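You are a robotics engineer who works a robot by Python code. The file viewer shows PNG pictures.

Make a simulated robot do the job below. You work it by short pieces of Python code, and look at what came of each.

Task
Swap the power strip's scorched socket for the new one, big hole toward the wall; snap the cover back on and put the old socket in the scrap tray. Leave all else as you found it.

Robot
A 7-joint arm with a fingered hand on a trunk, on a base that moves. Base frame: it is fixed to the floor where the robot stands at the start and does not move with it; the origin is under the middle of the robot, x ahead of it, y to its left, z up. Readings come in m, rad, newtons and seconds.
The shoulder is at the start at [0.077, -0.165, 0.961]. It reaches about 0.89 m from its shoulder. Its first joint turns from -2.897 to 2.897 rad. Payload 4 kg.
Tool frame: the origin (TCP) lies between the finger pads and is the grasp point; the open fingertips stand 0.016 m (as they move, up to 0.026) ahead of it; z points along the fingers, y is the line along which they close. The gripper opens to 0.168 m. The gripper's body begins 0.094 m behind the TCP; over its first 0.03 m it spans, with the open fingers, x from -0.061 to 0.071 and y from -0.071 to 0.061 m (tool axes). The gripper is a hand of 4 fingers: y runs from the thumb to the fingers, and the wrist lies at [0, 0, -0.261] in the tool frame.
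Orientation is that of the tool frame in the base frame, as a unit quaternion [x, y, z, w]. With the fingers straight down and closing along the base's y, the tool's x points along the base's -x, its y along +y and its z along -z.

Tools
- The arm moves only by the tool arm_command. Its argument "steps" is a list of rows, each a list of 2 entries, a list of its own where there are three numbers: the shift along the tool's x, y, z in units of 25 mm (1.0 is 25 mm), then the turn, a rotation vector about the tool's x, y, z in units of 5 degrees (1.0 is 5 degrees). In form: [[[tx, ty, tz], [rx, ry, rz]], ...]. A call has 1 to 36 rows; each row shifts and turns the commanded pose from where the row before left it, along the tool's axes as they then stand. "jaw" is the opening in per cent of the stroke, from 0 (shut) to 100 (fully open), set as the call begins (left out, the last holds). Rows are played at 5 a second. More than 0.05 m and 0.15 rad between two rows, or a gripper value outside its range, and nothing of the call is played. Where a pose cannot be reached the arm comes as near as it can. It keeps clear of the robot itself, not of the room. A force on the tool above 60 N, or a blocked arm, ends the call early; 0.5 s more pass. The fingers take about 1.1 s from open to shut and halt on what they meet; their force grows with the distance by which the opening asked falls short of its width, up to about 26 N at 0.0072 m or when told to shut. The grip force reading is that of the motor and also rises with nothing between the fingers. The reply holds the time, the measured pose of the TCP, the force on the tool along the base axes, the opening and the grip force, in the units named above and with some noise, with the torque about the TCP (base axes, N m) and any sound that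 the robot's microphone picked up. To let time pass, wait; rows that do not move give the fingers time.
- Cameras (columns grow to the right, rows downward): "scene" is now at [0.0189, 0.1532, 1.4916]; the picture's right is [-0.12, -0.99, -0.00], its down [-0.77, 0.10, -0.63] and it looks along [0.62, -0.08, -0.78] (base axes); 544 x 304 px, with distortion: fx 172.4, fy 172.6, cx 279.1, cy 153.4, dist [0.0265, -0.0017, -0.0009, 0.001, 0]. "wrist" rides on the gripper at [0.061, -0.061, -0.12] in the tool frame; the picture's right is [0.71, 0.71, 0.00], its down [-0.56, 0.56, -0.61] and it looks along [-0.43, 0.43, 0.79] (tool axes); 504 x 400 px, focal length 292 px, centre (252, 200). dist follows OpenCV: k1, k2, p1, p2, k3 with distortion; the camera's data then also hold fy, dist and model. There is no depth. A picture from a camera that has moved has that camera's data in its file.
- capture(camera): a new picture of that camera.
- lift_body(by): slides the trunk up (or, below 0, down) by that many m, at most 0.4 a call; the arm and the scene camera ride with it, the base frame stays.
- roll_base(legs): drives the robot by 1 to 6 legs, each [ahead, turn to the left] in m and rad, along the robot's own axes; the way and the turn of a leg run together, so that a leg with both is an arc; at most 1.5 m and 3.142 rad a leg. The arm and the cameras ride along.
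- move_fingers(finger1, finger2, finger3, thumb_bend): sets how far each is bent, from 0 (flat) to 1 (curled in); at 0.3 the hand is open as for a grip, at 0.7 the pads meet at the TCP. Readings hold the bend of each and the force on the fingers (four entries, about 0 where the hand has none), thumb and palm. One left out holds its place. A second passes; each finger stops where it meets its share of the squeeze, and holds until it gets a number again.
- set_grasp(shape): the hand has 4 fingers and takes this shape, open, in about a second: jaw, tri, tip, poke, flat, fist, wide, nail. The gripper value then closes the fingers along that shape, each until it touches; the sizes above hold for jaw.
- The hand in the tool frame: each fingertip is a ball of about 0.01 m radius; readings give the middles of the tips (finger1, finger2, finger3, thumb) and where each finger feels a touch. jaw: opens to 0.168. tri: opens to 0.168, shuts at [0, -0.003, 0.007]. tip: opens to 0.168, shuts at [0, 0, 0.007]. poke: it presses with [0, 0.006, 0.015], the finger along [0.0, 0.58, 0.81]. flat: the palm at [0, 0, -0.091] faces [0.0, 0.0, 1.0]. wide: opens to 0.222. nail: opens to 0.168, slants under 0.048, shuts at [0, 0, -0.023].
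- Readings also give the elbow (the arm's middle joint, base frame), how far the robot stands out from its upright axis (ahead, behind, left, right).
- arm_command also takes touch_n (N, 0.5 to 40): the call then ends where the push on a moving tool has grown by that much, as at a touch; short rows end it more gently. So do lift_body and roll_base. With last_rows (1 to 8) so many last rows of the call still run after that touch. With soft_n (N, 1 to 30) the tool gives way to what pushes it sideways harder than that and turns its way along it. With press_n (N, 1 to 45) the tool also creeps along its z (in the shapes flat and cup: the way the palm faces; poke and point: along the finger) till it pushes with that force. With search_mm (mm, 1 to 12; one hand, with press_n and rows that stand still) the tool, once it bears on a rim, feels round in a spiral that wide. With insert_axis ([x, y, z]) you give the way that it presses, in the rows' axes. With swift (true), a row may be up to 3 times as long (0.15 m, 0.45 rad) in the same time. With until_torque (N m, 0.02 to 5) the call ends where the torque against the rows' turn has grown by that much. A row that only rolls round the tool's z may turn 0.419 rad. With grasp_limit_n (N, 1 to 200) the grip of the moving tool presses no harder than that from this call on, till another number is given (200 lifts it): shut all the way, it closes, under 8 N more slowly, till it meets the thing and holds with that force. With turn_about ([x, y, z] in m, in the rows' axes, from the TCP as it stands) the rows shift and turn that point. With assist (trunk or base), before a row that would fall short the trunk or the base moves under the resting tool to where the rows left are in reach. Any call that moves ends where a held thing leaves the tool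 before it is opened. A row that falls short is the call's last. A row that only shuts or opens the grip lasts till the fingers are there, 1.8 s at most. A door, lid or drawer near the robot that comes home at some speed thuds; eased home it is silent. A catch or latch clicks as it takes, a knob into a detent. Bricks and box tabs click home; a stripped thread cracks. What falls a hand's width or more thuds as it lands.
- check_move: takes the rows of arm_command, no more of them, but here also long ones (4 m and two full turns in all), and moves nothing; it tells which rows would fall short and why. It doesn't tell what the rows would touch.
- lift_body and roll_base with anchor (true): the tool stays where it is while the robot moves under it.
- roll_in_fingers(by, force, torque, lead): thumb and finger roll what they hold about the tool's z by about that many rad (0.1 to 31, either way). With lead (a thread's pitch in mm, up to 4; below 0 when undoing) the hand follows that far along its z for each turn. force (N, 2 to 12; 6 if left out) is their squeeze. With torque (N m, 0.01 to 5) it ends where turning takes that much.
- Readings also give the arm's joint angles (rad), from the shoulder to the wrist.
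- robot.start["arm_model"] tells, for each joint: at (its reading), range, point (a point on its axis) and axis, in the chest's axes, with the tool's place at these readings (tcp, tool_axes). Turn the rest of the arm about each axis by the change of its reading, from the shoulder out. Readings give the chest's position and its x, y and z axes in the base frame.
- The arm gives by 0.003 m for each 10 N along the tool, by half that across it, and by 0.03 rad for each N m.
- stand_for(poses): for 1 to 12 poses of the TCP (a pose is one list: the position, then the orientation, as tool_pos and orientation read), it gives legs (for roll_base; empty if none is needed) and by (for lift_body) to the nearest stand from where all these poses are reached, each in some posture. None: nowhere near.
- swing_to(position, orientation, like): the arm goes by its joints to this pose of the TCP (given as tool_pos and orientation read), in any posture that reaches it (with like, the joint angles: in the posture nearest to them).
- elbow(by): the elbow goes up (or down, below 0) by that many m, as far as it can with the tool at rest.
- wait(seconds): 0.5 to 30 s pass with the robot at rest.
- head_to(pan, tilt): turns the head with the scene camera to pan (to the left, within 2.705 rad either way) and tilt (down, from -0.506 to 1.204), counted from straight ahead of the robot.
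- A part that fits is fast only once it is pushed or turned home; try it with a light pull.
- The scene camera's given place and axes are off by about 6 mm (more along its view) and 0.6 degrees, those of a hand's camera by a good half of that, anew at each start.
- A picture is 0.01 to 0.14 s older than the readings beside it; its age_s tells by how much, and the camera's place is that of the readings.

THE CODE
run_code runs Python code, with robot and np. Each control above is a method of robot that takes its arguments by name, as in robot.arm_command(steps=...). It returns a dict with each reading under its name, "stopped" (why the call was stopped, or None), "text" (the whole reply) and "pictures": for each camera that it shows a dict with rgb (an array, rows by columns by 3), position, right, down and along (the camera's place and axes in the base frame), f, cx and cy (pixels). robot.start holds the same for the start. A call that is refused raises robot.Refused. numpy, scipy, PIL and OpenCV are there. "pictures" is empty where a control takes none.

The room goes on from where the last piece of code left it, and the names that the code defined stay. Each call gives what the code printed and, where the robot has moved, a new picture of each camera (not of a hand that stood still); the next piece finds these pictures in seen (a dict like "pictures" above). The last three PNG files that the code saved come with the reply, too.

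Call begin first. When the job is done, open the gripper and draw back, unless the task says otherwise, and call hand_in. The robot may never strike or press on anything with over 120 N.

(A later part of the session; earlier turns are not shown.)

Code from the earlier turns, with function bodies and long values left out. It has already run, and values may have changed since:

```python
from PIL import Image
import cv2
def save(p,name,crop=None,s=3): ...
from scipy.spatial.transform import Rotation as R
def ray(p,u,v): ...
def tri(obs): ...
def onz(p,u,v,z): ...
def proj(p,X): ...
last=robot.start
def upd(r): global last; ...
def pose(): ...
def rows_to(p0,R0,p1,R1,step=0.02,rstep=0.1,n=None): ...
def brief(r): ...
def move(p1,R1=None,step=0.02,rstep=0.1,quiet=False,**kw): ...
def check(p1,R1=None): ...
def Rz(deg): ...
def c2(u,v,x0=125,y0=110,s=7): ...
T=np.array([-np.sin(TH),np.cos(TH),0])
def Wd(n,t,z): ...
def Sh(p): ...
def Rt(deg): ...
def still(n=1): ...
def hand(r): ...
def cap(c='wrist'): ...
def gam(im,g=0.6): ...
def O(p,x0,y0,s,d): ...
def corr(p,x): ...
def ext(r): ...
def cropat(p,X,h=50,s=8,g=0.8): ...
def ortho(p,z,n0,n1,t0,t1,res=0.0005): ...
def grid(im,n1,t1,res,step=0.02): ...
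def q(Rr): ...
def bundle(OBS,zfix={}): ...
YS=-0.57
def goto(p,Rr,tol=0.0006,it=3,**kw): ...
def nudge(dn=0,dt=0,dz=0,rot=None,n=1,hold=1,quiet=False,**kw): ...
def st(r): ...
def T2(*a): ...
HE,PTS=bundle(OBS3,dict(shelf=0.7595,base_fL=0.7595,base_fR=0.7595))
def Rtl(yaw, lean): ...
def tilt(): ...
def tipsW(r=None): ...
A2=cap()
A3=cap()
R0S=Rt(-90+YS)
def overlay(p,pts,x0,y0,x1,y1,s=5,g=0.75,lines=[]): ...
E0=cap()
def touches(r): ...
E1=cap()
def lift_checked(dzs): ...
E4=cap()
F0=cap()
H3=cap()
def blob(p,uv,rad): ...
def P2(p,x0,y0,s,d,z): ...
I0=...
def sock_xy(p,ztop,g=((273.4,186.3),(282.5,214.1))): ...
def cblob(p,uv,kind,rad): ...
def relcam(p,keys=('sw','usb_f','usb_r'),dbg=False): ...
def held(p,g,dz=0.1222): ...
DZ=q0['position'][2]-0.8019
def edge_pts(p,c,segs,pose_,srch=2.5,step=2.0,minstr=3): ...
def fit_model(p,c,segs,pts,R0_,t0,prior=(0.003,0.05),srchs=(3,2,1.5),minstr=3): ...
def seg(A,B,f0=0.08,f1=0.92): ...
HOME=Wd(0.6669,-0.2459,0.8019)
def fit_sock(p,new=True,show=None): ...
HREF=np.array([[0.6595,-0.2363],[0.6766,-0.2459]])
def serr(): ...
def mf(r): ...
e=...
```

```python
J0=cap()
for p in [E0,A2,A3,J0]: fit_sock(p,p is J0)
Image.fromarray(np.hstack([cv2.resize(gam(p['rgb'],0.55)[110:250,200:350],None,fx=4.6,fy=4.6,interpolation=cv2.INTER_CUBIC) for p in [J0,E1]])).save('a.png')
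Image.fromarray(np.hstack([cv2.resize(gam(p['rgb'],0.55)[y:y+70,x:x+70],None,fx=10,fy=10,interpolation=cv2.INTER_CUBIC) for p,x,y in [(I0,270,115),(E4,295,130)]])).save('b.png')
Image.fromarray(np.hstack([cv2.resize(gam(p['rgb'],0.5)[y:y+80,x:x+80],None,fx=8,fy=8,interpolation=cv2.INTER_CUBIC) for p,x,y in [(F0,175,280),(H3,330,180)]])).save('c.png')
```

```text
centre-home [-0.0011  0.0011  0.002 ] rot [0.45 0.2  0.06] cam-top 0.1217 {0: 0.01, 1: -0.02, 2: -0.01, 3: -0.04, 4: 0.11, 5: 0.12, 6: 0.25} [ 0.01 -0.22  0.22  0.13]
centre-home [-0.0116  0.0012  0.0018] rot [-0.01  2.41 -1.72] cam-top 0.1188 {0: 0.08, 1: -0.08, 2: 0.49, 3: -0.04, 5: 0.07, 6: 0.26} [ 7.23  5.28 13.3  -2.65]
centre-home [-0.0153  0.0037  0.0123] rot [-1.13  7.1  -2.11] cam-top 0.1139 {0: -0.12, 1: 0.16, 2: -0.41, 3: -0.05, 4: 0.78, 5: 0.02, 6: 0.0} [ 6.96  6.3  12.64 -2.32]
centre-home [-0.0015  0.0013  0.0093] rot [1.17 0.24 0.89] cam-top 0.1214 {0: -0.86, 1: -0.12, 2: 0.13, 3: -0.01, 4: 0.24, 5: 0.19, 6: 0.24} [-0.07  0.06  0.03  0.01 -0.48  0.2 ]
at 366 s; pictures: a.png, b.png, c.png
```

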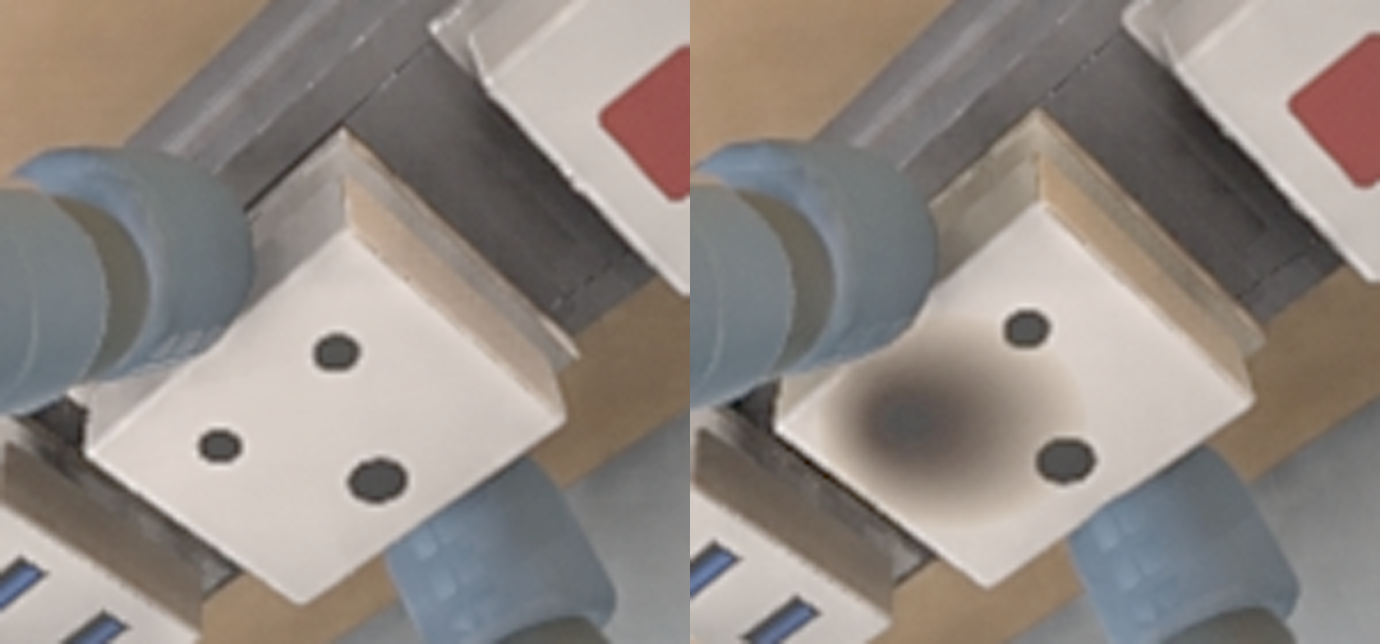

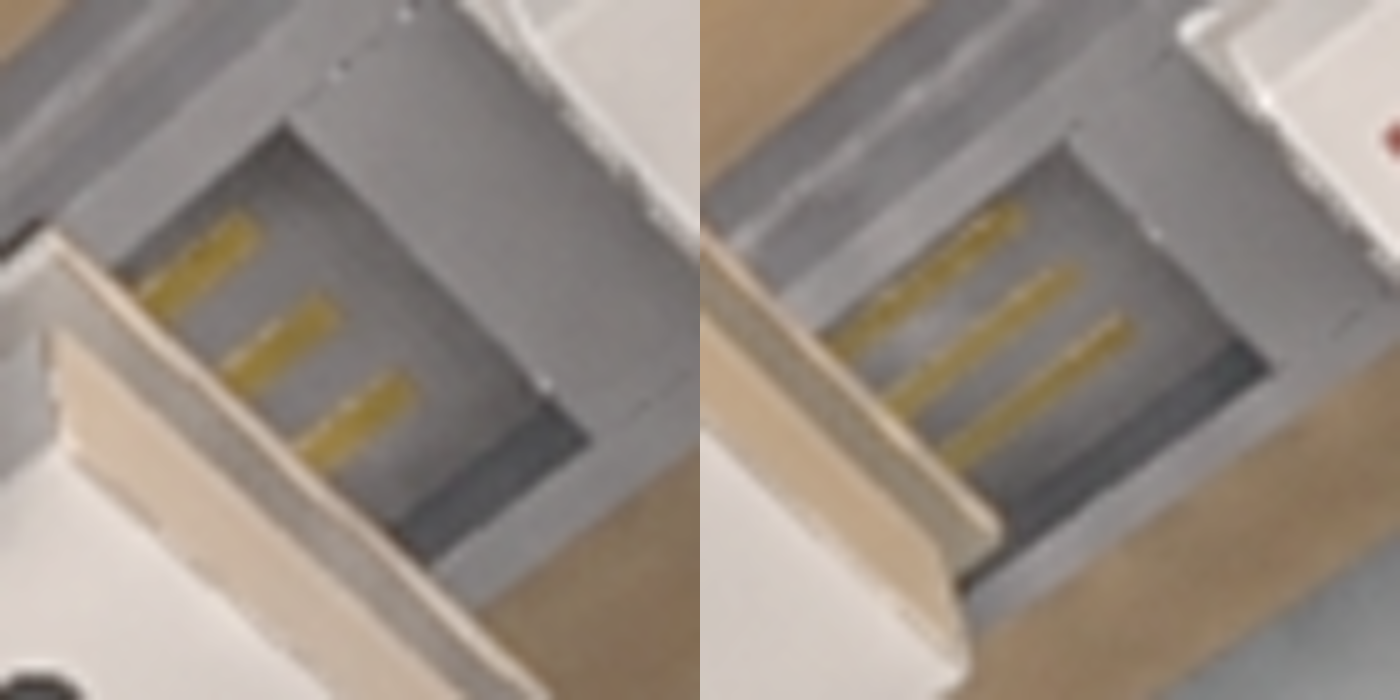

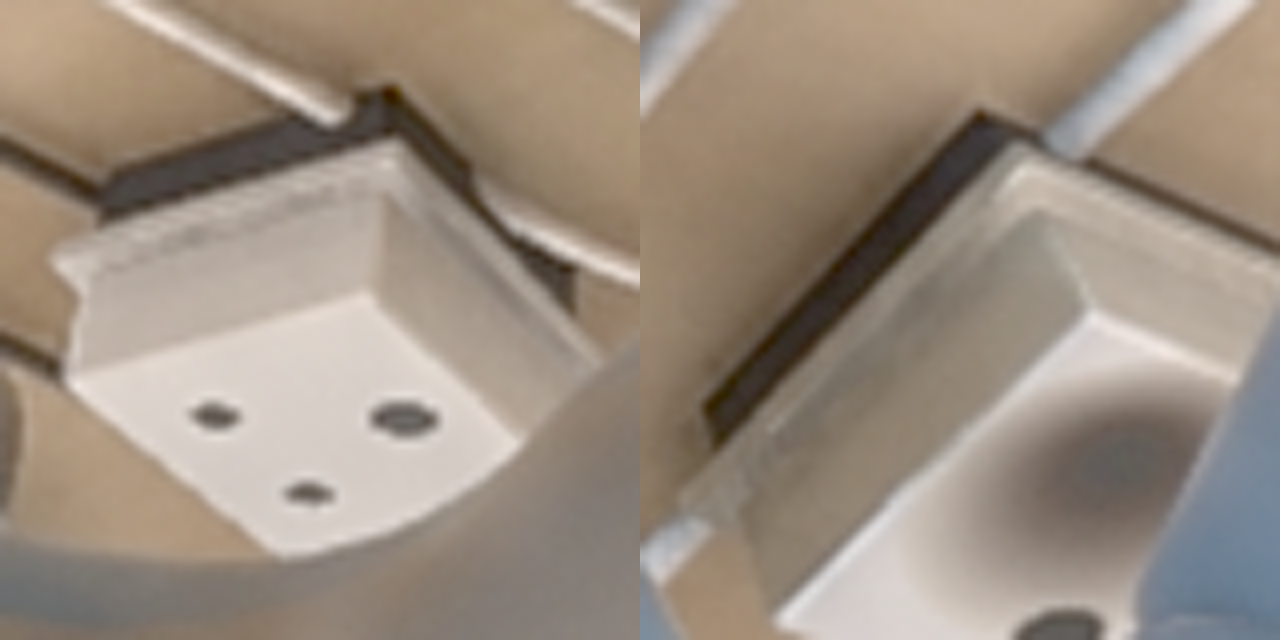

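```python
c=corr(F0,HE)
for k,(u,v,z) in dict(top_rL=(370,292,0.7865),top_fL=(68,382,0.7865),fl_rL=(393,140,0.7735),fl_fL=(50,260,0.7735),foot_rL=(390,85,0.7597),foot_fL=(105,180,0.7597),foot_rR=(577,268,0.7597)).items():
    print(k,Sh(onz(c,175+u/8,280+v/8,z)))
print('ref',[Sh(PTS[k]) for k in ['n_rL','n_fL','n_rR','nf_rL','nf_fL']])
c=corr(H3,HE)
for k,(u,v,z) in dict(top_fR=(1090-640,315,0.7865),top_rR=(778-640,622,0.7865),fl_fR=(1020-640,150,0.7735),fl_rR=(680-640,497,0.7735),foot_fR=(980-640,110,0.7597),foot_rR=(700-640,408,0.7597)).items():
    print(k,Sh(onz(c,330+u/8,180+v/8,z)))
cI=relcam(I0,keys=('sw',),dbg=True);cE=relcam(E4,keys=('sw',),dbg=True)
for cc,x0,y0,dd in [(cI,270,115,dict(fL=(285,120),rL=(592,440),rLb=(550,395))),(cE,295,130,dict(fL=(362,142),rL=(572,370),rLb=(540,335)))]:
    for k,(u,v) in dd.items(): print(k,Sh(onz(cc,x0+u/10,y0+v/10,0.7855))-Sh(HOME))
```

```text
top_rL [0.6458 0.2846 0.7865]
top_fL [0.6347 0.2501 0.7865]
fl_rL [0.6428 0.29   0.7735]
fl_fL [0.6311 0.2479 0.7735]
foot_rL [0.6489 0.281  0.7597]
foot_fL [0.6376 0.2449 0.7597]
foot_rR [0.6885 0.2688 0.7597]
ref [array([0.6475, 0.2814, 0.7854]), array([0.6358, 0.2466, 0.7856]), array([0.6883, 0.2676, 0.7863]), array([0.6458, 0.2851, 0.7725]), array([0.6317, 0.2446, 0.7725])]
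top_fR [0.5717 0.3682 0.7865]
top_rR [0.6081 0.3684 0.7865]
fl_fR [0.5681 0.3645 0.7735]
fl_rR [0.6096 0.3635 0.7735]
foot_fR [0.5727 0.3702 0.7597]
foot_rR [0.61   0.3697 0.7597]
   dpos [ 0.0002 -0.0001  0.0001] dyaw -0.0 res [0. 0.]
   dpos [-0.0001  0.0002 -0.0001] dyaw 0.0 res [ 0. -0.]
fL [-0.0189  0.0226 -0.0164]
rL [ 0.0197  0.022  -0.0164]
rLb [ 0.014   0.0221 -0.0164]
fL [-0.0185  0.0226 -0.0164]
rL [ 0.0194  0.0219 -0.0164]
rLb [ 0.0134  0.022  -0.0164]
at 366 s; pictures: none, as the robot has not moved
```

```python
def syaw():
    p=cap();q=relcam(p);z=q['position'][2]-DZ
    a=Sh(onz(q,*cblob(p,(273.4,186.3),'dark',7),z));b=Sh(onz(q,*cblob(p,(282.5,214.1),'dark',9),z));c_=Sh(onz(q,*cblob(p,(248.2,206.6),'dark',7),z))
    d=a-c_;m=b-(a+c_)/2
    print('   yaw',np.degrees(np.arctan2(-d[0],d[1])).round(2),np.degrees(np.arctan2(m[1],m[0])).round(2),'(strip %.2f)'%YS,'len',np.linalg.norm(d).round(5),np.linalg.norm(m).round(5))
syaw()
r=nudge(dz=0.0012,hold=3);e,h=serr();syaw()
r=nudge(rot=(0,0,-0.9),n=2,hold=3);e,h=serr();syaw()
r=nudge(dz=-0.0015,hold=3);e,h=serr();syaw()
```

```text
yaw -0.06 -0.17 (strip -0.57) len 0.01892 0.01752
t 366.5 P [ 0.6551 -0.2449  0.8087] rot [ -0.23   0.11 -90.58] F [0.2 1.  0.5] M [ 0.   -0.03 -0.01] ff [0.0, 5.1, 0.0, 0.0, 4.9, 0.0] ['mean force: [0.22, -0.01, 1.32]', 'touch: [-, [-0.0003, 0.0313, 0.006], -, [-0.0001, -0.0072, 0.0057]]']
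   err [ 0.0003 -0.0003] above home 0.0073 px [273.1 186.5] [282.1 214.3]
   yaw 0.04 -0.01 (strip -0.57) len 0.01892 0.0174
t 367.6 P [ 0.6551 -0.2448  0.8088] rot [ -0.06  -0.48 -91.72] F [0.4 0.4 0.3] M [-0.02  0.01  0.01] ff [0.1, 5.0, 0.0, 0.0, 4.8, 0.0] ['mean force: [0.22, 0.69, 0.03]', 'touch: [-, [0.0002, 0.031, 0.0058], -, [-0.0004, -0.0062, 0.0057]]']
   err [0.0001 0.0001] above home 0.0071 px [272.7 186.5] [282.2 214. ]
   yaw -0.43 -0.38 (strip -0.57) len 0.0189 0.01746
t 368.5 P [ 0.6551 -0.2451  0.808 ] rot [  0.03  -0.41 -91.72] F [-0.7  0.   3.1] M [-0.02  0.    0.02] ff [0.1, 4.9, 0.1, 0.0, 5.3, 0.1] ['mean force: [-0.31, 0.56, 3.36]', 'touch: [-, [0.0005, 0.0306, 0.0059], -, [0.0003, -0.0072, 0.0051]]']
   err [-0.0004  0.0008] above home 0.0059 px [272.8 187.2] [282.1 214.7]
   yaw -1.39 -1.04 (strip -0.57) len 0.01884 0.01766
at 369 s; pictures: scene, wrist
```

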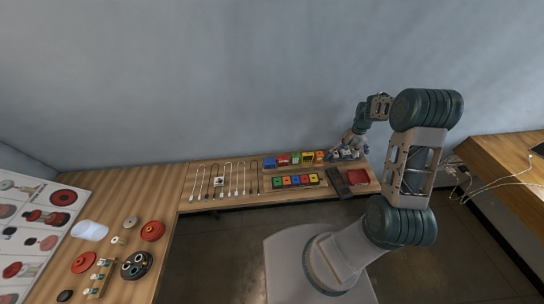

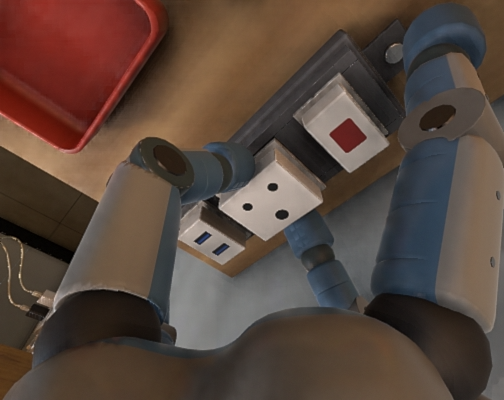

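```python
r=nudge(dz=0.0014,rot=(0,0,0.4),hold=3);e,h=serr();syaw()
J1=cap()
r=upd(robot.arm_command(steps=still(6),jaw=38));hand(r);st(r)
r=upd(robot.wait(seconds=0.5));J2=cap()
Image.fromarray(np.hstack([cv2.resize(gam(p['rgb'],0.6)[110:260,200:350],None,fx=4.6,fy=4.6,interpolation=cv2.INTER_CUBIC) for p in [J1,J2]])).save('a.png')
fit_sock(J1);fit_sock(J2)
```

```text
t 369.4 P [ 0.6551 -0.2451  0.8084] rot [ -0.2   -0.3  -91.15] F [ 0.4  0.  -0.1] M [ 0.03 -0.01 -0.02] ff [0.1, 4.8, 0.1, 0.0, 4.8, 0.0] ['mean force: [-0.27, 0.31, 0.97]', 'touch: [-, [-0.0002, 0.0311, 0.0051], -, [-0.0001, -0.007, 0.0063]]']
   err [-0.0001  0.0005] above home 0.0064 px [273.  186.8] [281.9 214.3]
   yaw -1.46 -0.86 (strip -0.57) len 0.01882 0.01749
tip w 0.0733 bend [0.05, 0.5, 0.04, 0.55] tips [[0.1231, 0.0002, -0.0117], [-0.0001, 0.0506, 0.007], [-0.1248, -0.0005, -0.0126], [0.0001, -0.0414, 0.0058]] ff [0.0, 4.4, 0.1, 0.0, 0.1, 0.0]
t 371.6 P [ 0.6537 -0.246   0.8095] rot [ -0.2   -0.3  -91.15] F [-4.4  0.5 -2.2] M [-0.04 -0.07  0.04] ff [0.0, 4.4, 0.1, 0.0, 0.1, 0.0] ['mean force: [-2.96, -0.02, -0.76]', 'touch: [-, [-0.0006, 0.0842, -0.0484], -, -]']
centre-home [-0.0016  0.0009  0.009 ] rot [ 2.08  0.33 -0.09] cam-top 0.1211 {0: -0.94, 1: -0.16, 2: 0.13, 3: -0.06, 4: 0.3, 5: 0.3, 6: 0.13} [-0.02 -0.    0.01  0.06 -0.47  0.08]
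centre-home [-0.0016  0.0009  0.009 ] rot [ 2.44 -0.33  0.32] cam-top 0.1203 {0: -0.55, 1: -0.15, 2: 0.01, 3: -0.1, 4: 0.0, 5: 0.27, 6: 0.26} [-0.25 -0.01  0.    0.06 -0.48  0.05]
at 373 s; pictures: scene, wrist, a.png
```

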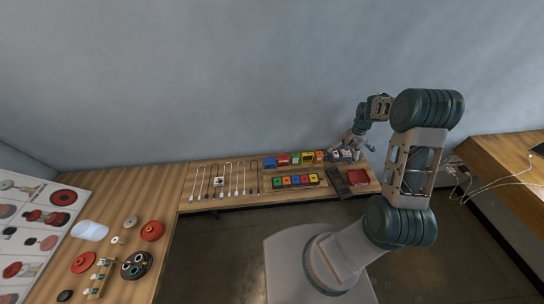

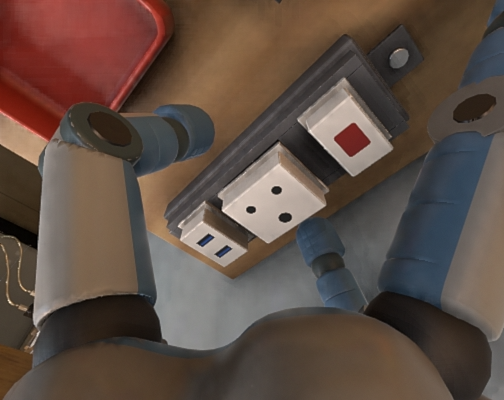

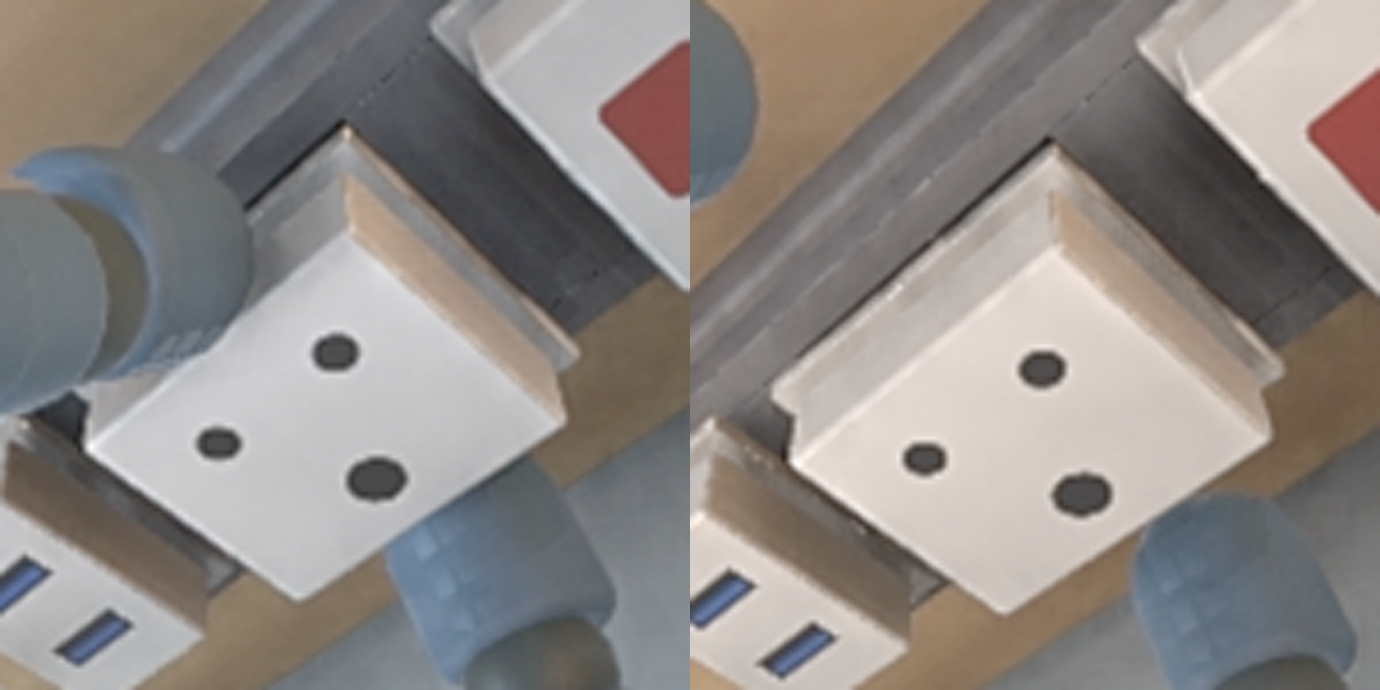

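```python
r=nudge(dn=-0.004,hold=2);hand(r);print(tipsW())
r=nudge(dz=0.025,dn=-0.002,n=6,touch_n=4);hand(r)
r=nudge(dz=0.04,dn=-0.06,n=5)
r=upd(robot.set_grasp(shape='jaw'));r=upd(robot.wait(seconds=1))
# lean the hand so that the camera looks flatter toward the wall
def Rlook(yaw,lean): return R.from_rotvec(-T*np.radians(lean))*Rt(yaw)
print(Sh(Rlook(-45,30).apply([0,0,1])))
RL=Rlook(-45,30);Pk=Wd(0.585,-0.246,0.865)
r=robot.check_move(steps=rows_to(*pose(),Pk,RL,0.04,0.14));print(r['text'])
```

```text
t 376.1 P [ 0.6503 -0.2451  0.8101] rot [ -0.2   -0.3  -91.15] F [-0.1  0.8  0.1] M [-0.01 -0.03  0.03] ff [0.0, 0.5, 0.0, 0.0, 0.1, 0.0] ['mean force: [0.03, -0.24, 0.02]', 'touch: [-, [0.0002, 0.0361, 0.0069], -, -]']
tip w 0.0678 bend [0.05, 0.53, 0.04, 0.55] tips [[0.1231, 0.0002, -0.0117], [0.0002, 0.0443, 0.0069], [-0.1248, -0.0005, -0.0126], [0.0001, -0.0414, 0.0058]] ff [0.0, 0.5, 0.0, 0.0, 0.1, 0.0]
[[ 0.653  -0.122   0.8211]
 [ 0.6946 -0.2458  0.8031]
 [ 0.6474 -0.3698  0.8234]
 [ 0.6089 -0.2442  0.8044]]
t 377.7 P [ 0.6481 -0.245   0.8345] rot [ -0.14  -0.55 -91.15] F [-0.6  0.   1. ] M [-0.01 -0.01 -0.04] ff [0.1, 0.1, 0.0, 0.1, 0.0, 0.0] []
tip w 0.0644 bend [0.05, 0.55, 0.04, 0.55] tips [[0.1231, 0.0002, -0.0117], [0.0003, 0.0405, 0.0067], [-0.1248, -0.0005, -0.0126], [0.0001, -0.0414, 0.0058]] ff [0.1, 0.1, 0.0, 0.1, 0.0, 0.0]
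t 379.2 P [ 0.5887 -0.246   0.8739] rot [ -0.06  -0.48 -91.15] F [0.2 0.3 1. ] M [-0.01  0.02  0.  ] ff [0.1, 0.1, 0.0, 0.1, 0.0, 0.1] []
[ 0.5    0.    -0.866]
every row is in reach
fingertips at the last pose, as now bent (base frame): [[0.556, -0.066, 0.827], [0.668, -0.044, 0.893], [0.696, -0.173, 0.893], [0.583, -0.196, 0.826]]
at 381 s; pictures: scene, wrist
```

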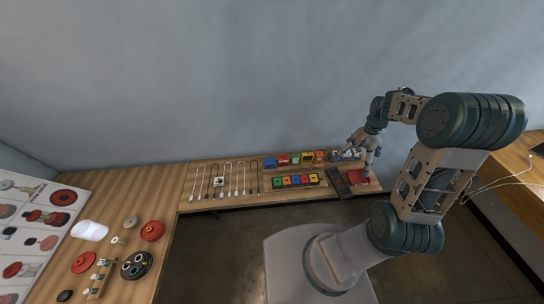

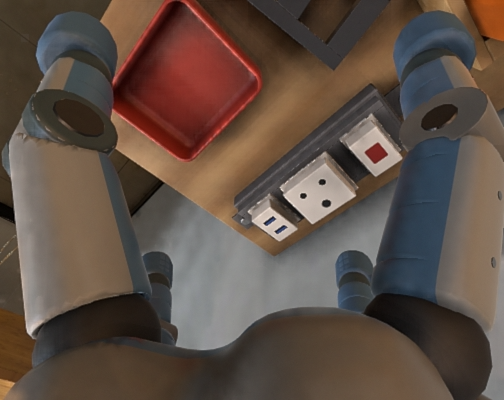

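```python
r=move(Wd(0.60,-0.246,0.89),Rt(-45),step=0.015,quiet=True)
r=move(Wd(0.625,-0.246,0.857),Rlook(-45,35),step=0.008,rstep=0.06,quiet=True,touch_n=4);st(r)
r=upd(robot.wait(seconds=0.5));K1=cap()
Image.fromarray(cropat(K1,Wd(0.65,-0.246,0.79),70,9,0.55)).save('a.png')
```

```text
t 386.0 P [ 0.6256 -0.2468  0.8565] rot [ 32.85  -0.18 -39.45] F [0.1 0.5 0. ] M [-0.03  0.04 -0.05] ff [0.0, 0.1, 0.0, 0.0, 0.0, 0.0] []
crop 186 38 9
at 387 s; pictures: scene, wrist, a.png
```

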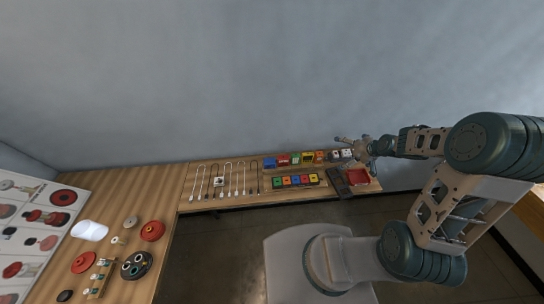

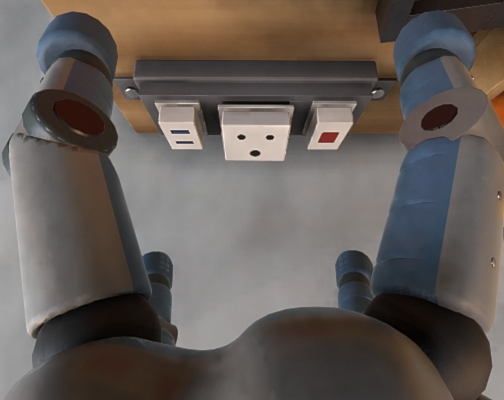

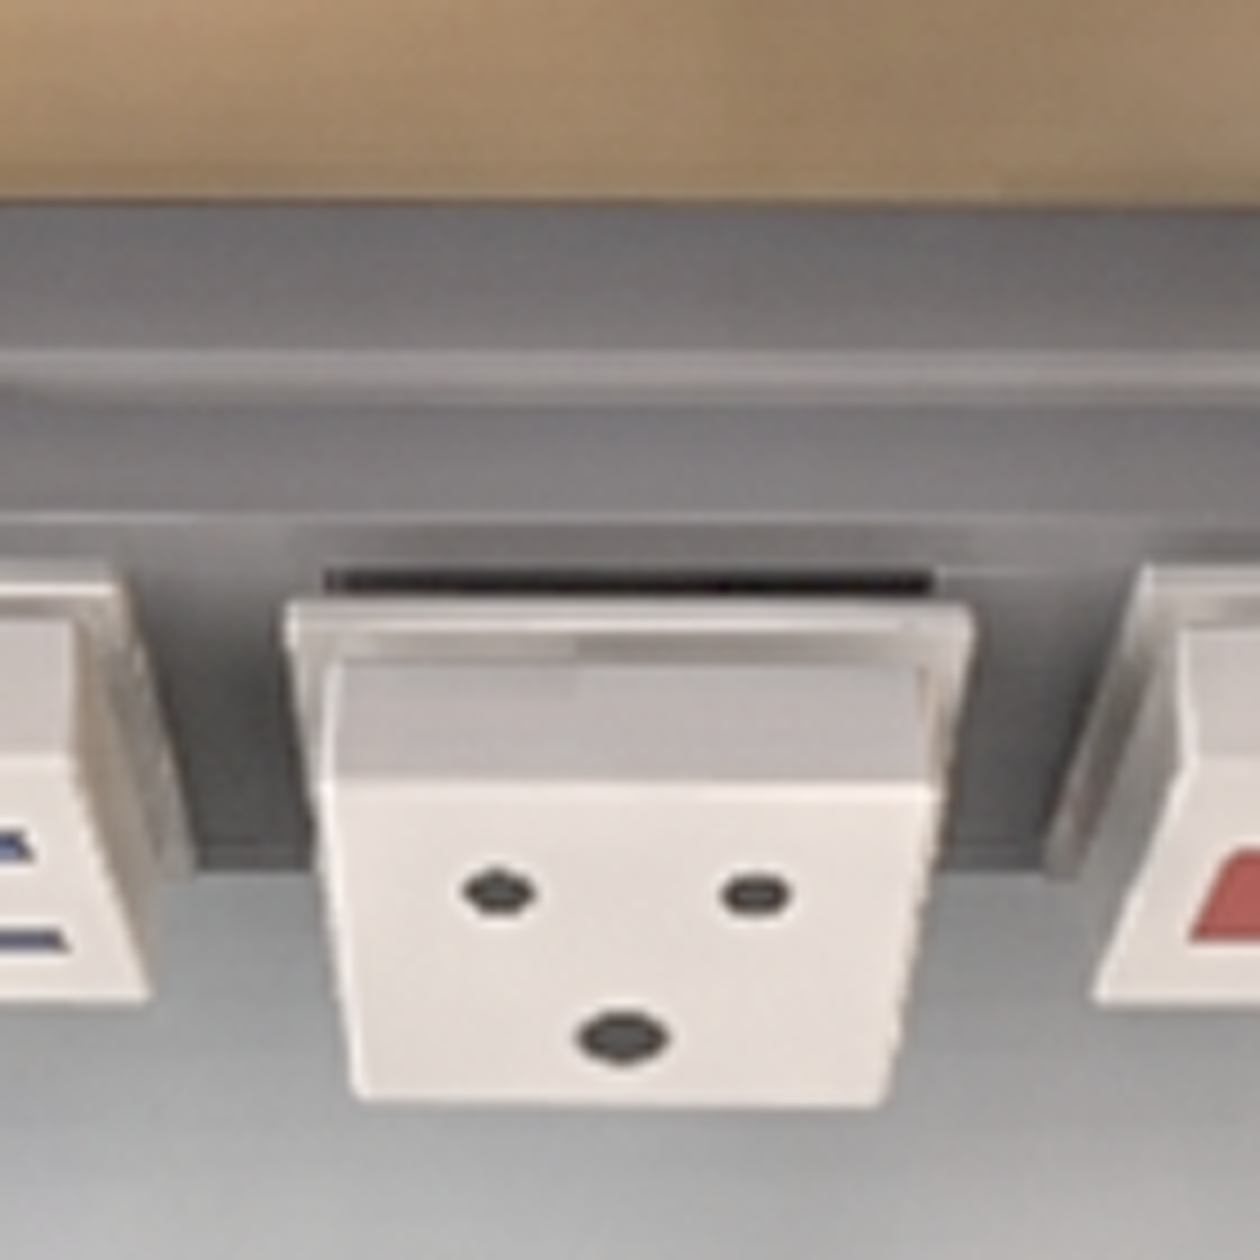

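```python
r=move(Wd(0.615,-0.246,0.88),Rt(-45),step=0.008,rstep=0.08,quiet=True)
r=move(Wd(0.615,-0.255,0.85),Rt(0),step=0.01,rstep=0.1,quiet=True);r=upd(robot.wait(seconds=0.5));K2=cap()
r=move(Wd(0.615,-0.255,0.87),Rt(-90),step=0.01,rstep=0.12,quiet=True);r=upd(robot.wait(seconds=0.5));K3=cap()
Image.fromarray(cropat(K2,Wd(0.667,-0.246,0.80),55,10,0.55)).save('a.png')
Image.fromarray(cropat(K3,Wd(0.667,-0.246,0.80),55,10,0.55)).save('b.png')
```

```text
crop 159 146 10
crop 253 114 10
at 395 s; pictures: scene, wrist, a.png, b.png
```

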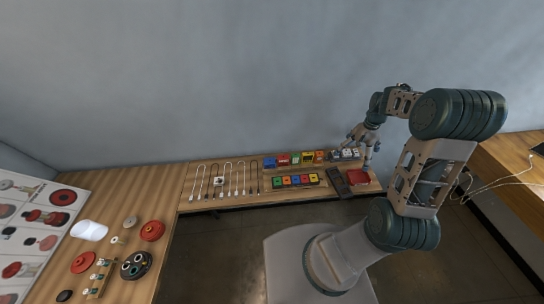

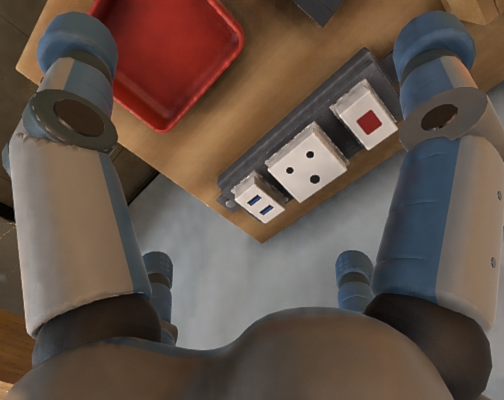

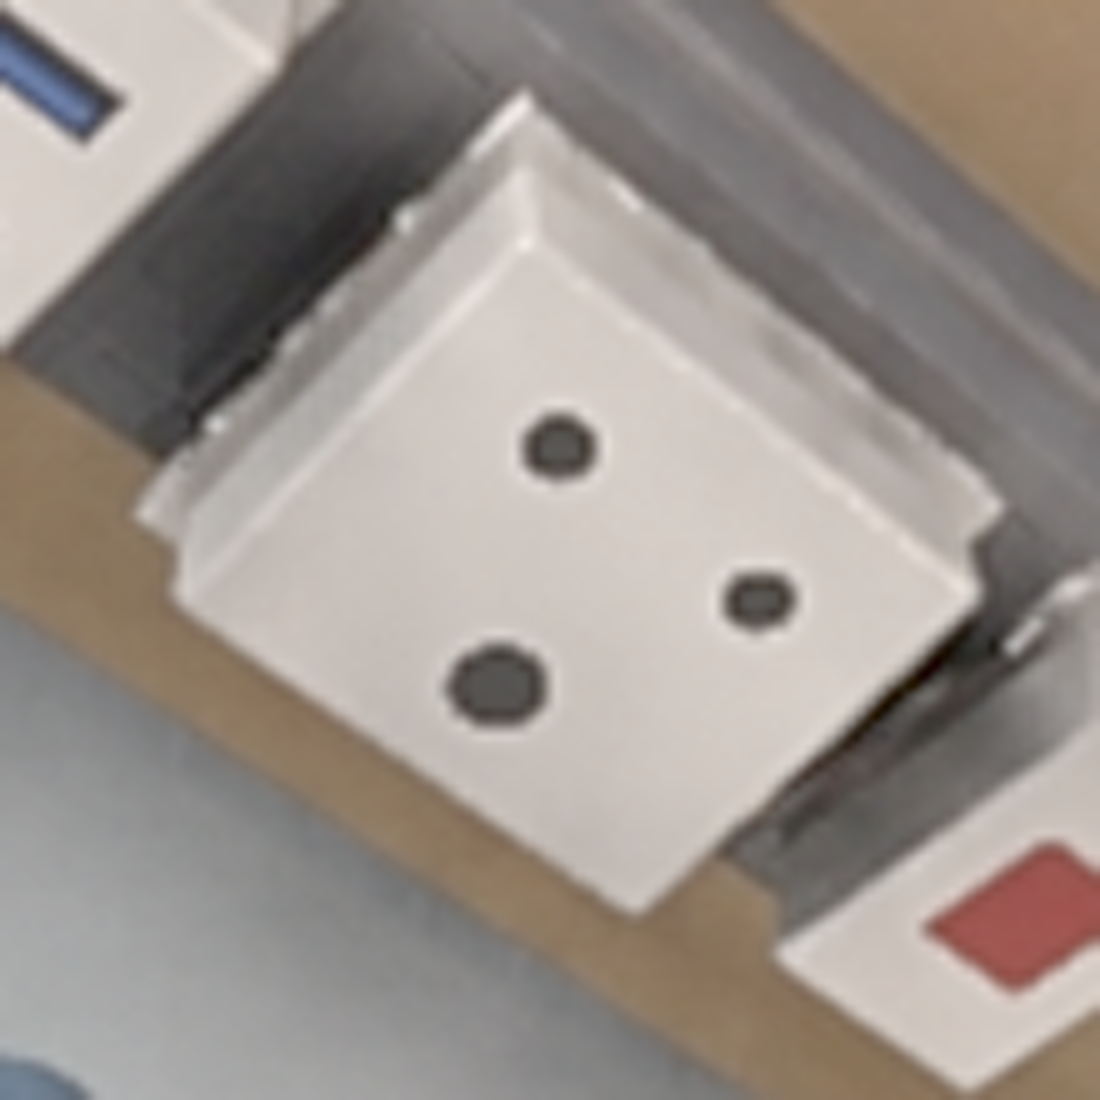

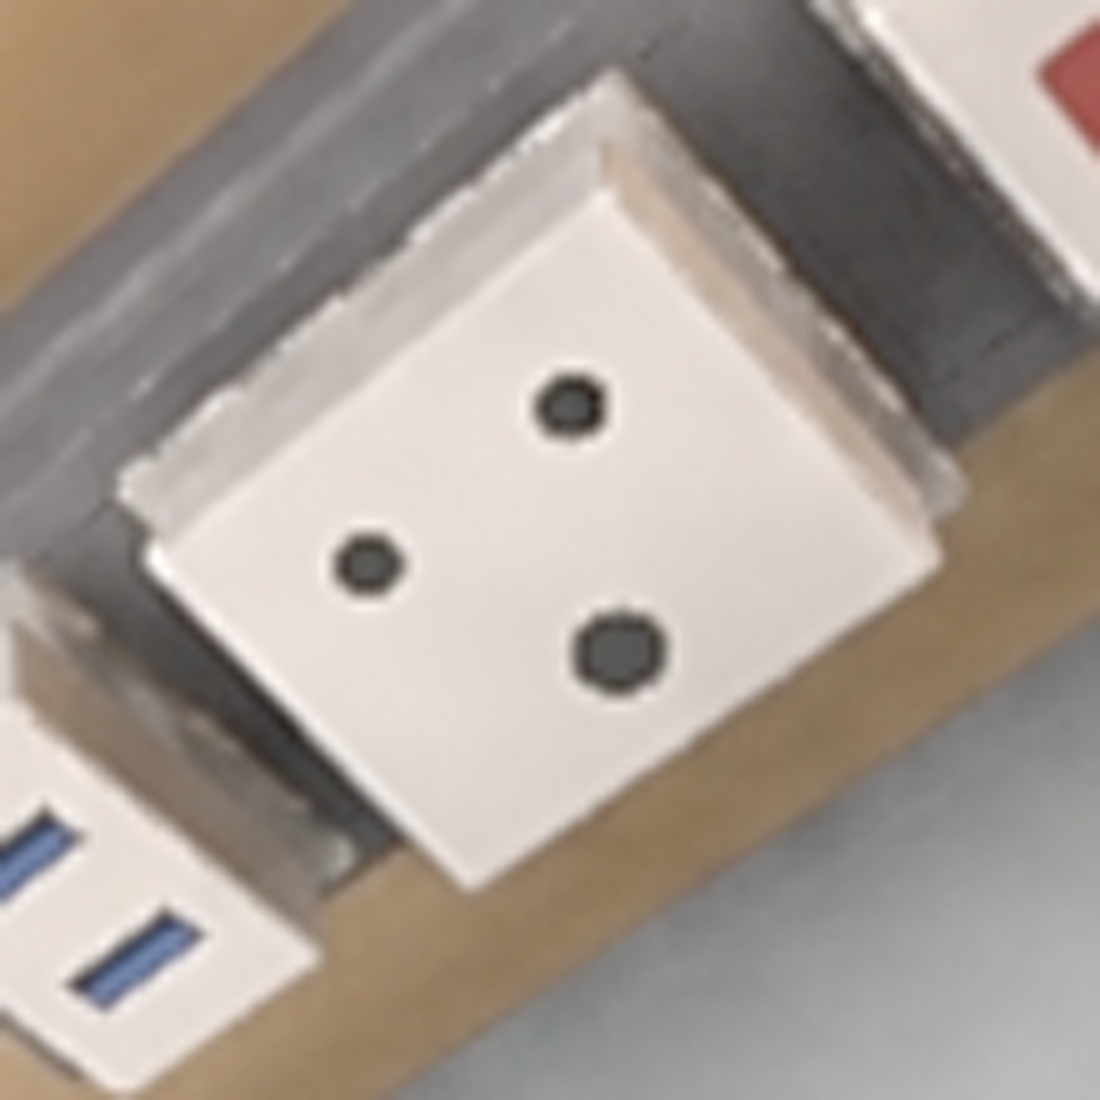

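```python
c1,c2,c3=relcam(K1,dbg=True),relcam(K2,dbg=True),relcam(K3,dbg=True)
d1=dict(sR=(498,892),sL=(755,895),big=(622,1038),fR=(325,785),fL=(940,790),rR=(352,1100),rL=(885,1107),ffR=(285,625),ffL=(975,630))
d2=dict(sR=(559,447),sL=(759,601),big=(497,685),fR=(527,245),fL=(983,595),rR=(175,598),rL=(635,918),ffR=(526,105),ffL=(1003,508))
d3=dict(sR=(368,565),sL=(570,406),big=(619,653),fR=(143,560),fL=(607,195),rR=(470,893),rL=(945,560),ffR=(117,492),ffL=(612,80))
TT={}
for k in d1:
    X,e=tri([(c1,186+d1[k][0]/9,38+d1[k][1]/9),(c2,159+d2[k][0]/10,146+d2[k][1]/10),(c3,253+d3[k][0]/10,114+d3[k][1]/10)]);TT[k]=X
    print(k,Sh(X-HOME),np.round(e,4))
nz=np.cross(TT['rL']+TT['rR']-TT['fL']-TT['fR'],TT['fL']+TT['rL']-TT['fR']-TT['rR']);nz/=np.linalg.norm(nz);print('normal',Sh(nz),np.degrees(np.arccos(nz[2])))
for k in ['fR','fL','rR','rL']: print('foot',k,Sh(TT[k]-0.027*nz-HOME)+[0,0,0.8019])
```

```text
dpos [-0.0004  0.0002 -0.0001] dyaw 0.08 res [ 0.   -0.12  0.04  0.04 -0.05  0.09]
   dpos [0.0004 0.0003 0.0002] dyaw 0.11 res [ 0.04 -0.06 -0.11 -0.05  0.08  0.1 ]
   dpos [ 0.0013 -0.0015  0.0014] dyaw 0.04 res [-0.02 -0.03  0.07 -0.01 -0.04  0.07]
sR [-0.0125 -0.0096  0.0067] [0.0001 0.     0.    ]
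sL [-0.0125  0.0094  0.0071] [0.0001 0.0001 0.0001]
big [ 0.0048 -0.0003  0.0102] [0. 0. 0.]
fR [-0.0234 -0.0215  0.0047] [0.0004 0.0008 0.0005]
fL [-0.023   0.0216  0.0051] [0.0004 0.0002 0.0006]
rR [ 0.0135 -0.0223  0.0115] [0.0003 0.0002 0.0002]
rL [0.0143 0.0216 0.0119] [0.0001 0.0001 0.0002]
ffR [-0.0237 -0.0243 -0.0085] [0.0003 0.0003 0.0003]
ffL [-0.0228  0.0247 -0.0083] [0.0002 0.0001 0.0002]
normal [-0.1803 -0.0054  0.9836] 10.389135992485267
foot fR [-0.0185 -0.0213  0.7801]
foot fL [-0.0181  0.0217  0.7805]
foot rR [ 0.0183 -0.0222  0.7869]
foot rL [0.0191 0.0217 0.7872]
at 395 s; pictures: none, as the robot has not moved
```

```python
r=move(Wd(0.60,-0.246,0.89),R0S,step=0.015,quiet=True)
r=upd(robot.set_grasp(shape='tip'));r=upd(robot.wait(seconds=1))
r=upd(robot.arm_command(steps=still(8),jaw=0,grasp_limit_n=15));r=upd(robot.wait(seconds=1.5));hand(r);print(ext(r))
r=move(Wd(0.667,-0.246,0.845),R0S,step=0.008,quiet=True,touch_n=2);st(r)
L0=cap()
r=nudge(dz=-0.02,n=14,touch_n=1.5);print(tipsW())
r=upd(robot.wait(seconds=0.5));st(r);L1=cap()
Image.fromarray(np.hstack([cv2.resize(gam(p['rgb'],0.6)[80:260,180:360],None,fx=3.8,fy=3.8,interpolation=cv2.INTER_CUBIC) for p in [L0,L1]])).save('a.png')
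```

```text
tip w 0.0 bend [0.26, 0.7, 0.27, 0.7] tips [[0.0969, 0.0001, 0.0044], [-0.0004, 0.0091, 0.0057], [-0.0982, -0.0005, 0.005], [-0.0007, -0.0039, 0.0056]] ff [0.1, 0.1, 0.0, 0.0, 0.0, 0.1]
0.060348834820856345
t 409.7 P [ 0.6664 -0.245   0.845 ] rot [  0.05  -0.25 -90.83] F [0.3 1.1 0.1] M [0.   0.02 0.  ] ff [0.1, 0.1, 0.1, 0.1, 0.0, 0.0] []
t 413.1 P [ 0.6674 -0.2446  0.8283] rot [  0.05  -0.25 -90.83] F [-0.1 -0.6 -0.3] M [ 0.03 -0.01  0.01] ff [0.0, 0.0, 0.1, 0.1, 0.0, 0.0] ["stopped in row 14: the force on the tool changed by as much as was asked; the commanded pose now lies on the row's line, as far along as the tool got"]
[[ 0.6689 -0.1477  0.8235]
 [ 0.6765 -0.2451  0.8226]
 [ 0.6658 -0.3416  0.8241]
 [ 0.6635 -0.2453  0.8227]]
t 413.6 P [ 0.6675 -0.2446  0.8284] rot [  0.05  -0.25 -90.83] F [ 0.4 -0.5  1. ] M [-0.03 -0.04 -0.01] ff [0.1, 0.0, 0.0, 0.1, 0.0, 0.1] ['mean force: [-0.2, 0.09, -0.44]']
at 414 s; pictures: scene, wrist, a.png
```

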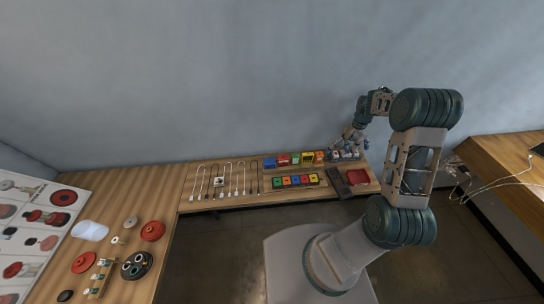

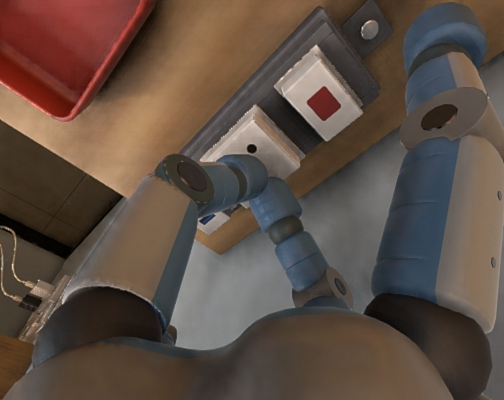

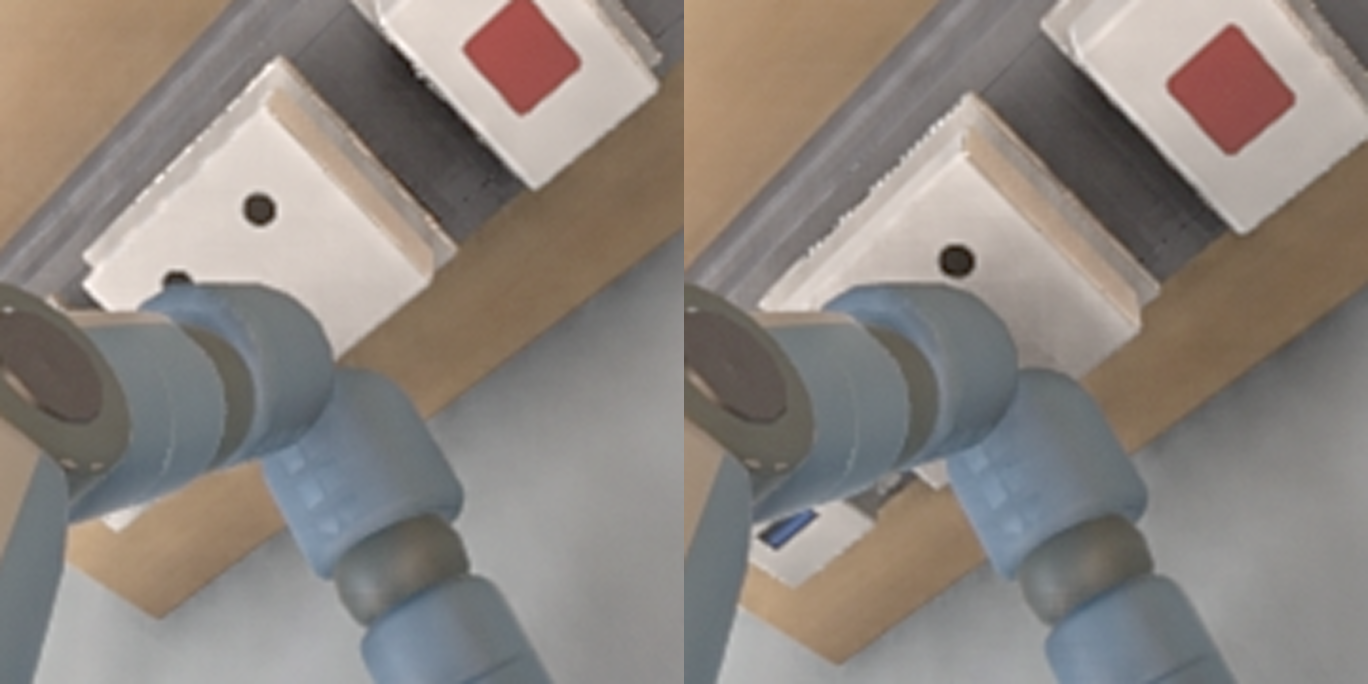

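```python
def press_steps(k,fmax,dn=0,dz=-0.001):
    for i in range(k):
        r=nudge(dn=dn,dz=dz,hold=3)
        if r['stopped'] or mf(r)[2]>fmax or 'heard' in r['text']: break
    return r
r=press_steps(8,3.5,dn=0.0002)
L2=cap()
Image.fromarray(np.hstack([cv2.resize(gam(p['rgb'],0.6)[80:260,180:360],None,fx=3.8,fy=3.8,interpolation=cv2.INTER_CUBIC) for p in [L1,L2]])).save('a.png')
```

```text
t 414.5 P [ 0.6682 -0.2459  0.8284] rot [  0.05  -0.25 -90.83] F [ 0.2 -0.9  0.9] M [ 0.01 -0.02  0.05] ff [0.0, 0.0, 0.0, 0.1, 0.0, 0.0] ['mean force: [0.14, 0.06, 0.44]']
t 415.4 P [ 0.6684 -0.2459  0.828 ] rot [  0.14  -0.18 -90.83] F [0.8 0.3 2.9] M [ 0.01 -0.05  0.04] ff [0.0, 0.0, 0.1, 0.1, 0.0, 0.0] ['mean force: [0.38, -0.04, 2.07]']
t 416.3 P [ 0.6667 -0.2457  0.8259] rot [  0.14  -0.18 -90.83] F [ 0.9 -0.1  3.3] M [ 0.03 -0.07 -0.01] ff [0.0, 0.0, 0.0, 0.0, 0.0, 0.0] ['mean force: [1.23, 0.49, 3.03]']
t 417.2 P [ 0.6685 -0.2454  0.8262] rot [  0.3   -0.2  -90.66] F [0.9 0.1 3.6] M [ 0.01 -0.07  0.  ] ff [0.0, 0.1, 0.0, 0.1, 0.0, 0.1] ['mean force: [1.04, 0.32, 3.75]']
at 417 s; pictures: scene, wrist, a.png
```

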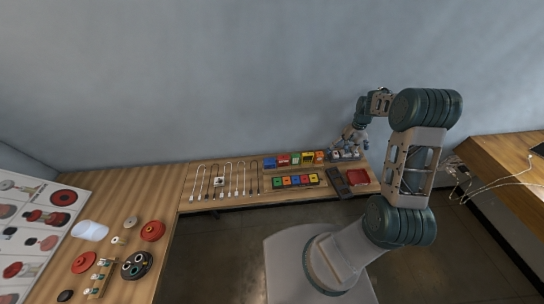

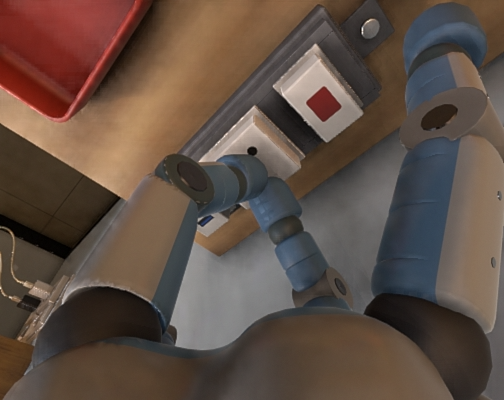

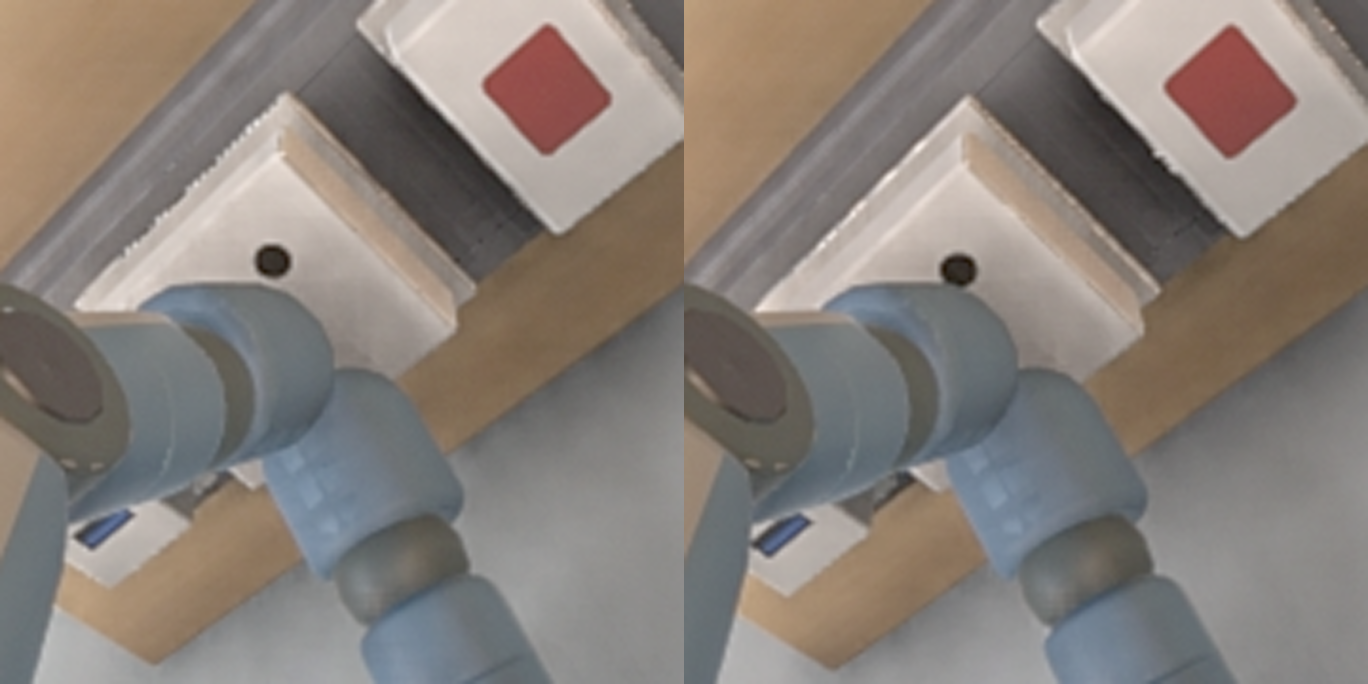

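```python
for i in range(6):
    f=mf(last)
    r=nudge(dn=np.clip(f[0]*0.0006,-0.001,0.001),dt=np.clip(f[1]*0.0004,-0.0005,0.0005),dz=-0.001,hold=3)
    if r['stopped'] or mf(r)[2]>8 or 'heard' in r['text']: break
L3=cap();hand(r)
Image.fromarray(np.hstack([cv2.resize(gam(p['rgb'],0.6)[80:260,180:360],None,fx=3.8,fy=3.8,interpolation=cv2.INTER_CUBIC) for p in [L2,L3]])).save('a.png')
```

```text
t 418.1 P [ 0.6689 -0.2454  0.8257] rot [  0.3   -0.2  -90.66] F [ 1.6 -0.1  3.8] M [ 0.   -0.03 -0.04] ff [0.0, 0.1, 0.1, 0.1, 0.0, 0.0] ['mean force: [0.92, 0.05, 4.18]']
t 419.0 P [ 0.6694 -0.2467  0.825 ] rot [  0.38  -0.29 -90.74] F [ 1.2 -0.1  5.1] M [ 0.01 -0.06  0.  ] ff [0.1, 0.1, 0.0, 0.0, 0.0, 0.1] ['mean force: [1.15, 0.45, 5.02]']
t 419.9 P [ 0.6708 -0.2457  0.8246] rot [  0.38  -0.29 -90.74] F [ 1.4 -0.2  5.6] M [ 0.05 -0.03 -0.01] ff [0.0, 0.0, 0.0, 0.1, 0.1, 0.0] ['mean force: [0.95, -0.05, 5.72]']
t 420.8 P [ 0.6711 -0.2457  0.8242] rot [  0.45  -0.38 -90.74] F [-0.5  0.2  6.1] M [-0.01 -0.02 -0.04] ff [0.1, 0.0, 0.0, 0.0, 0.1, 0.0] ['mean force: [0.49, 0.29, 6.38]']
t 421.7 P [ 0.671  -0.2445  0.8216] rot [  0.45  -0.38 -90.74] F [ 0.  -0.9  8.2] M [-0.02  0.02  0.02] ff [0.0, 0.1, 0.0, 0.1, 0.0, 0.0] ['mean force: [-0.23, 0.41, 8.53]']
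tip w 0.0 bend [0.27, 0.7, 0.27, 0.7] tips [[0.0969, 0.0001, 0.0044], [0.0, 0.0094, 0.006], [-0.097, -0.0002, 0.0046], [-0.0007, -0.0039, 0.0056]] ff [0.0, 0.1, 0.0, 0.1, 0.0, 0.0]
at 422 s; pictures: scene, wrist, a.png
```

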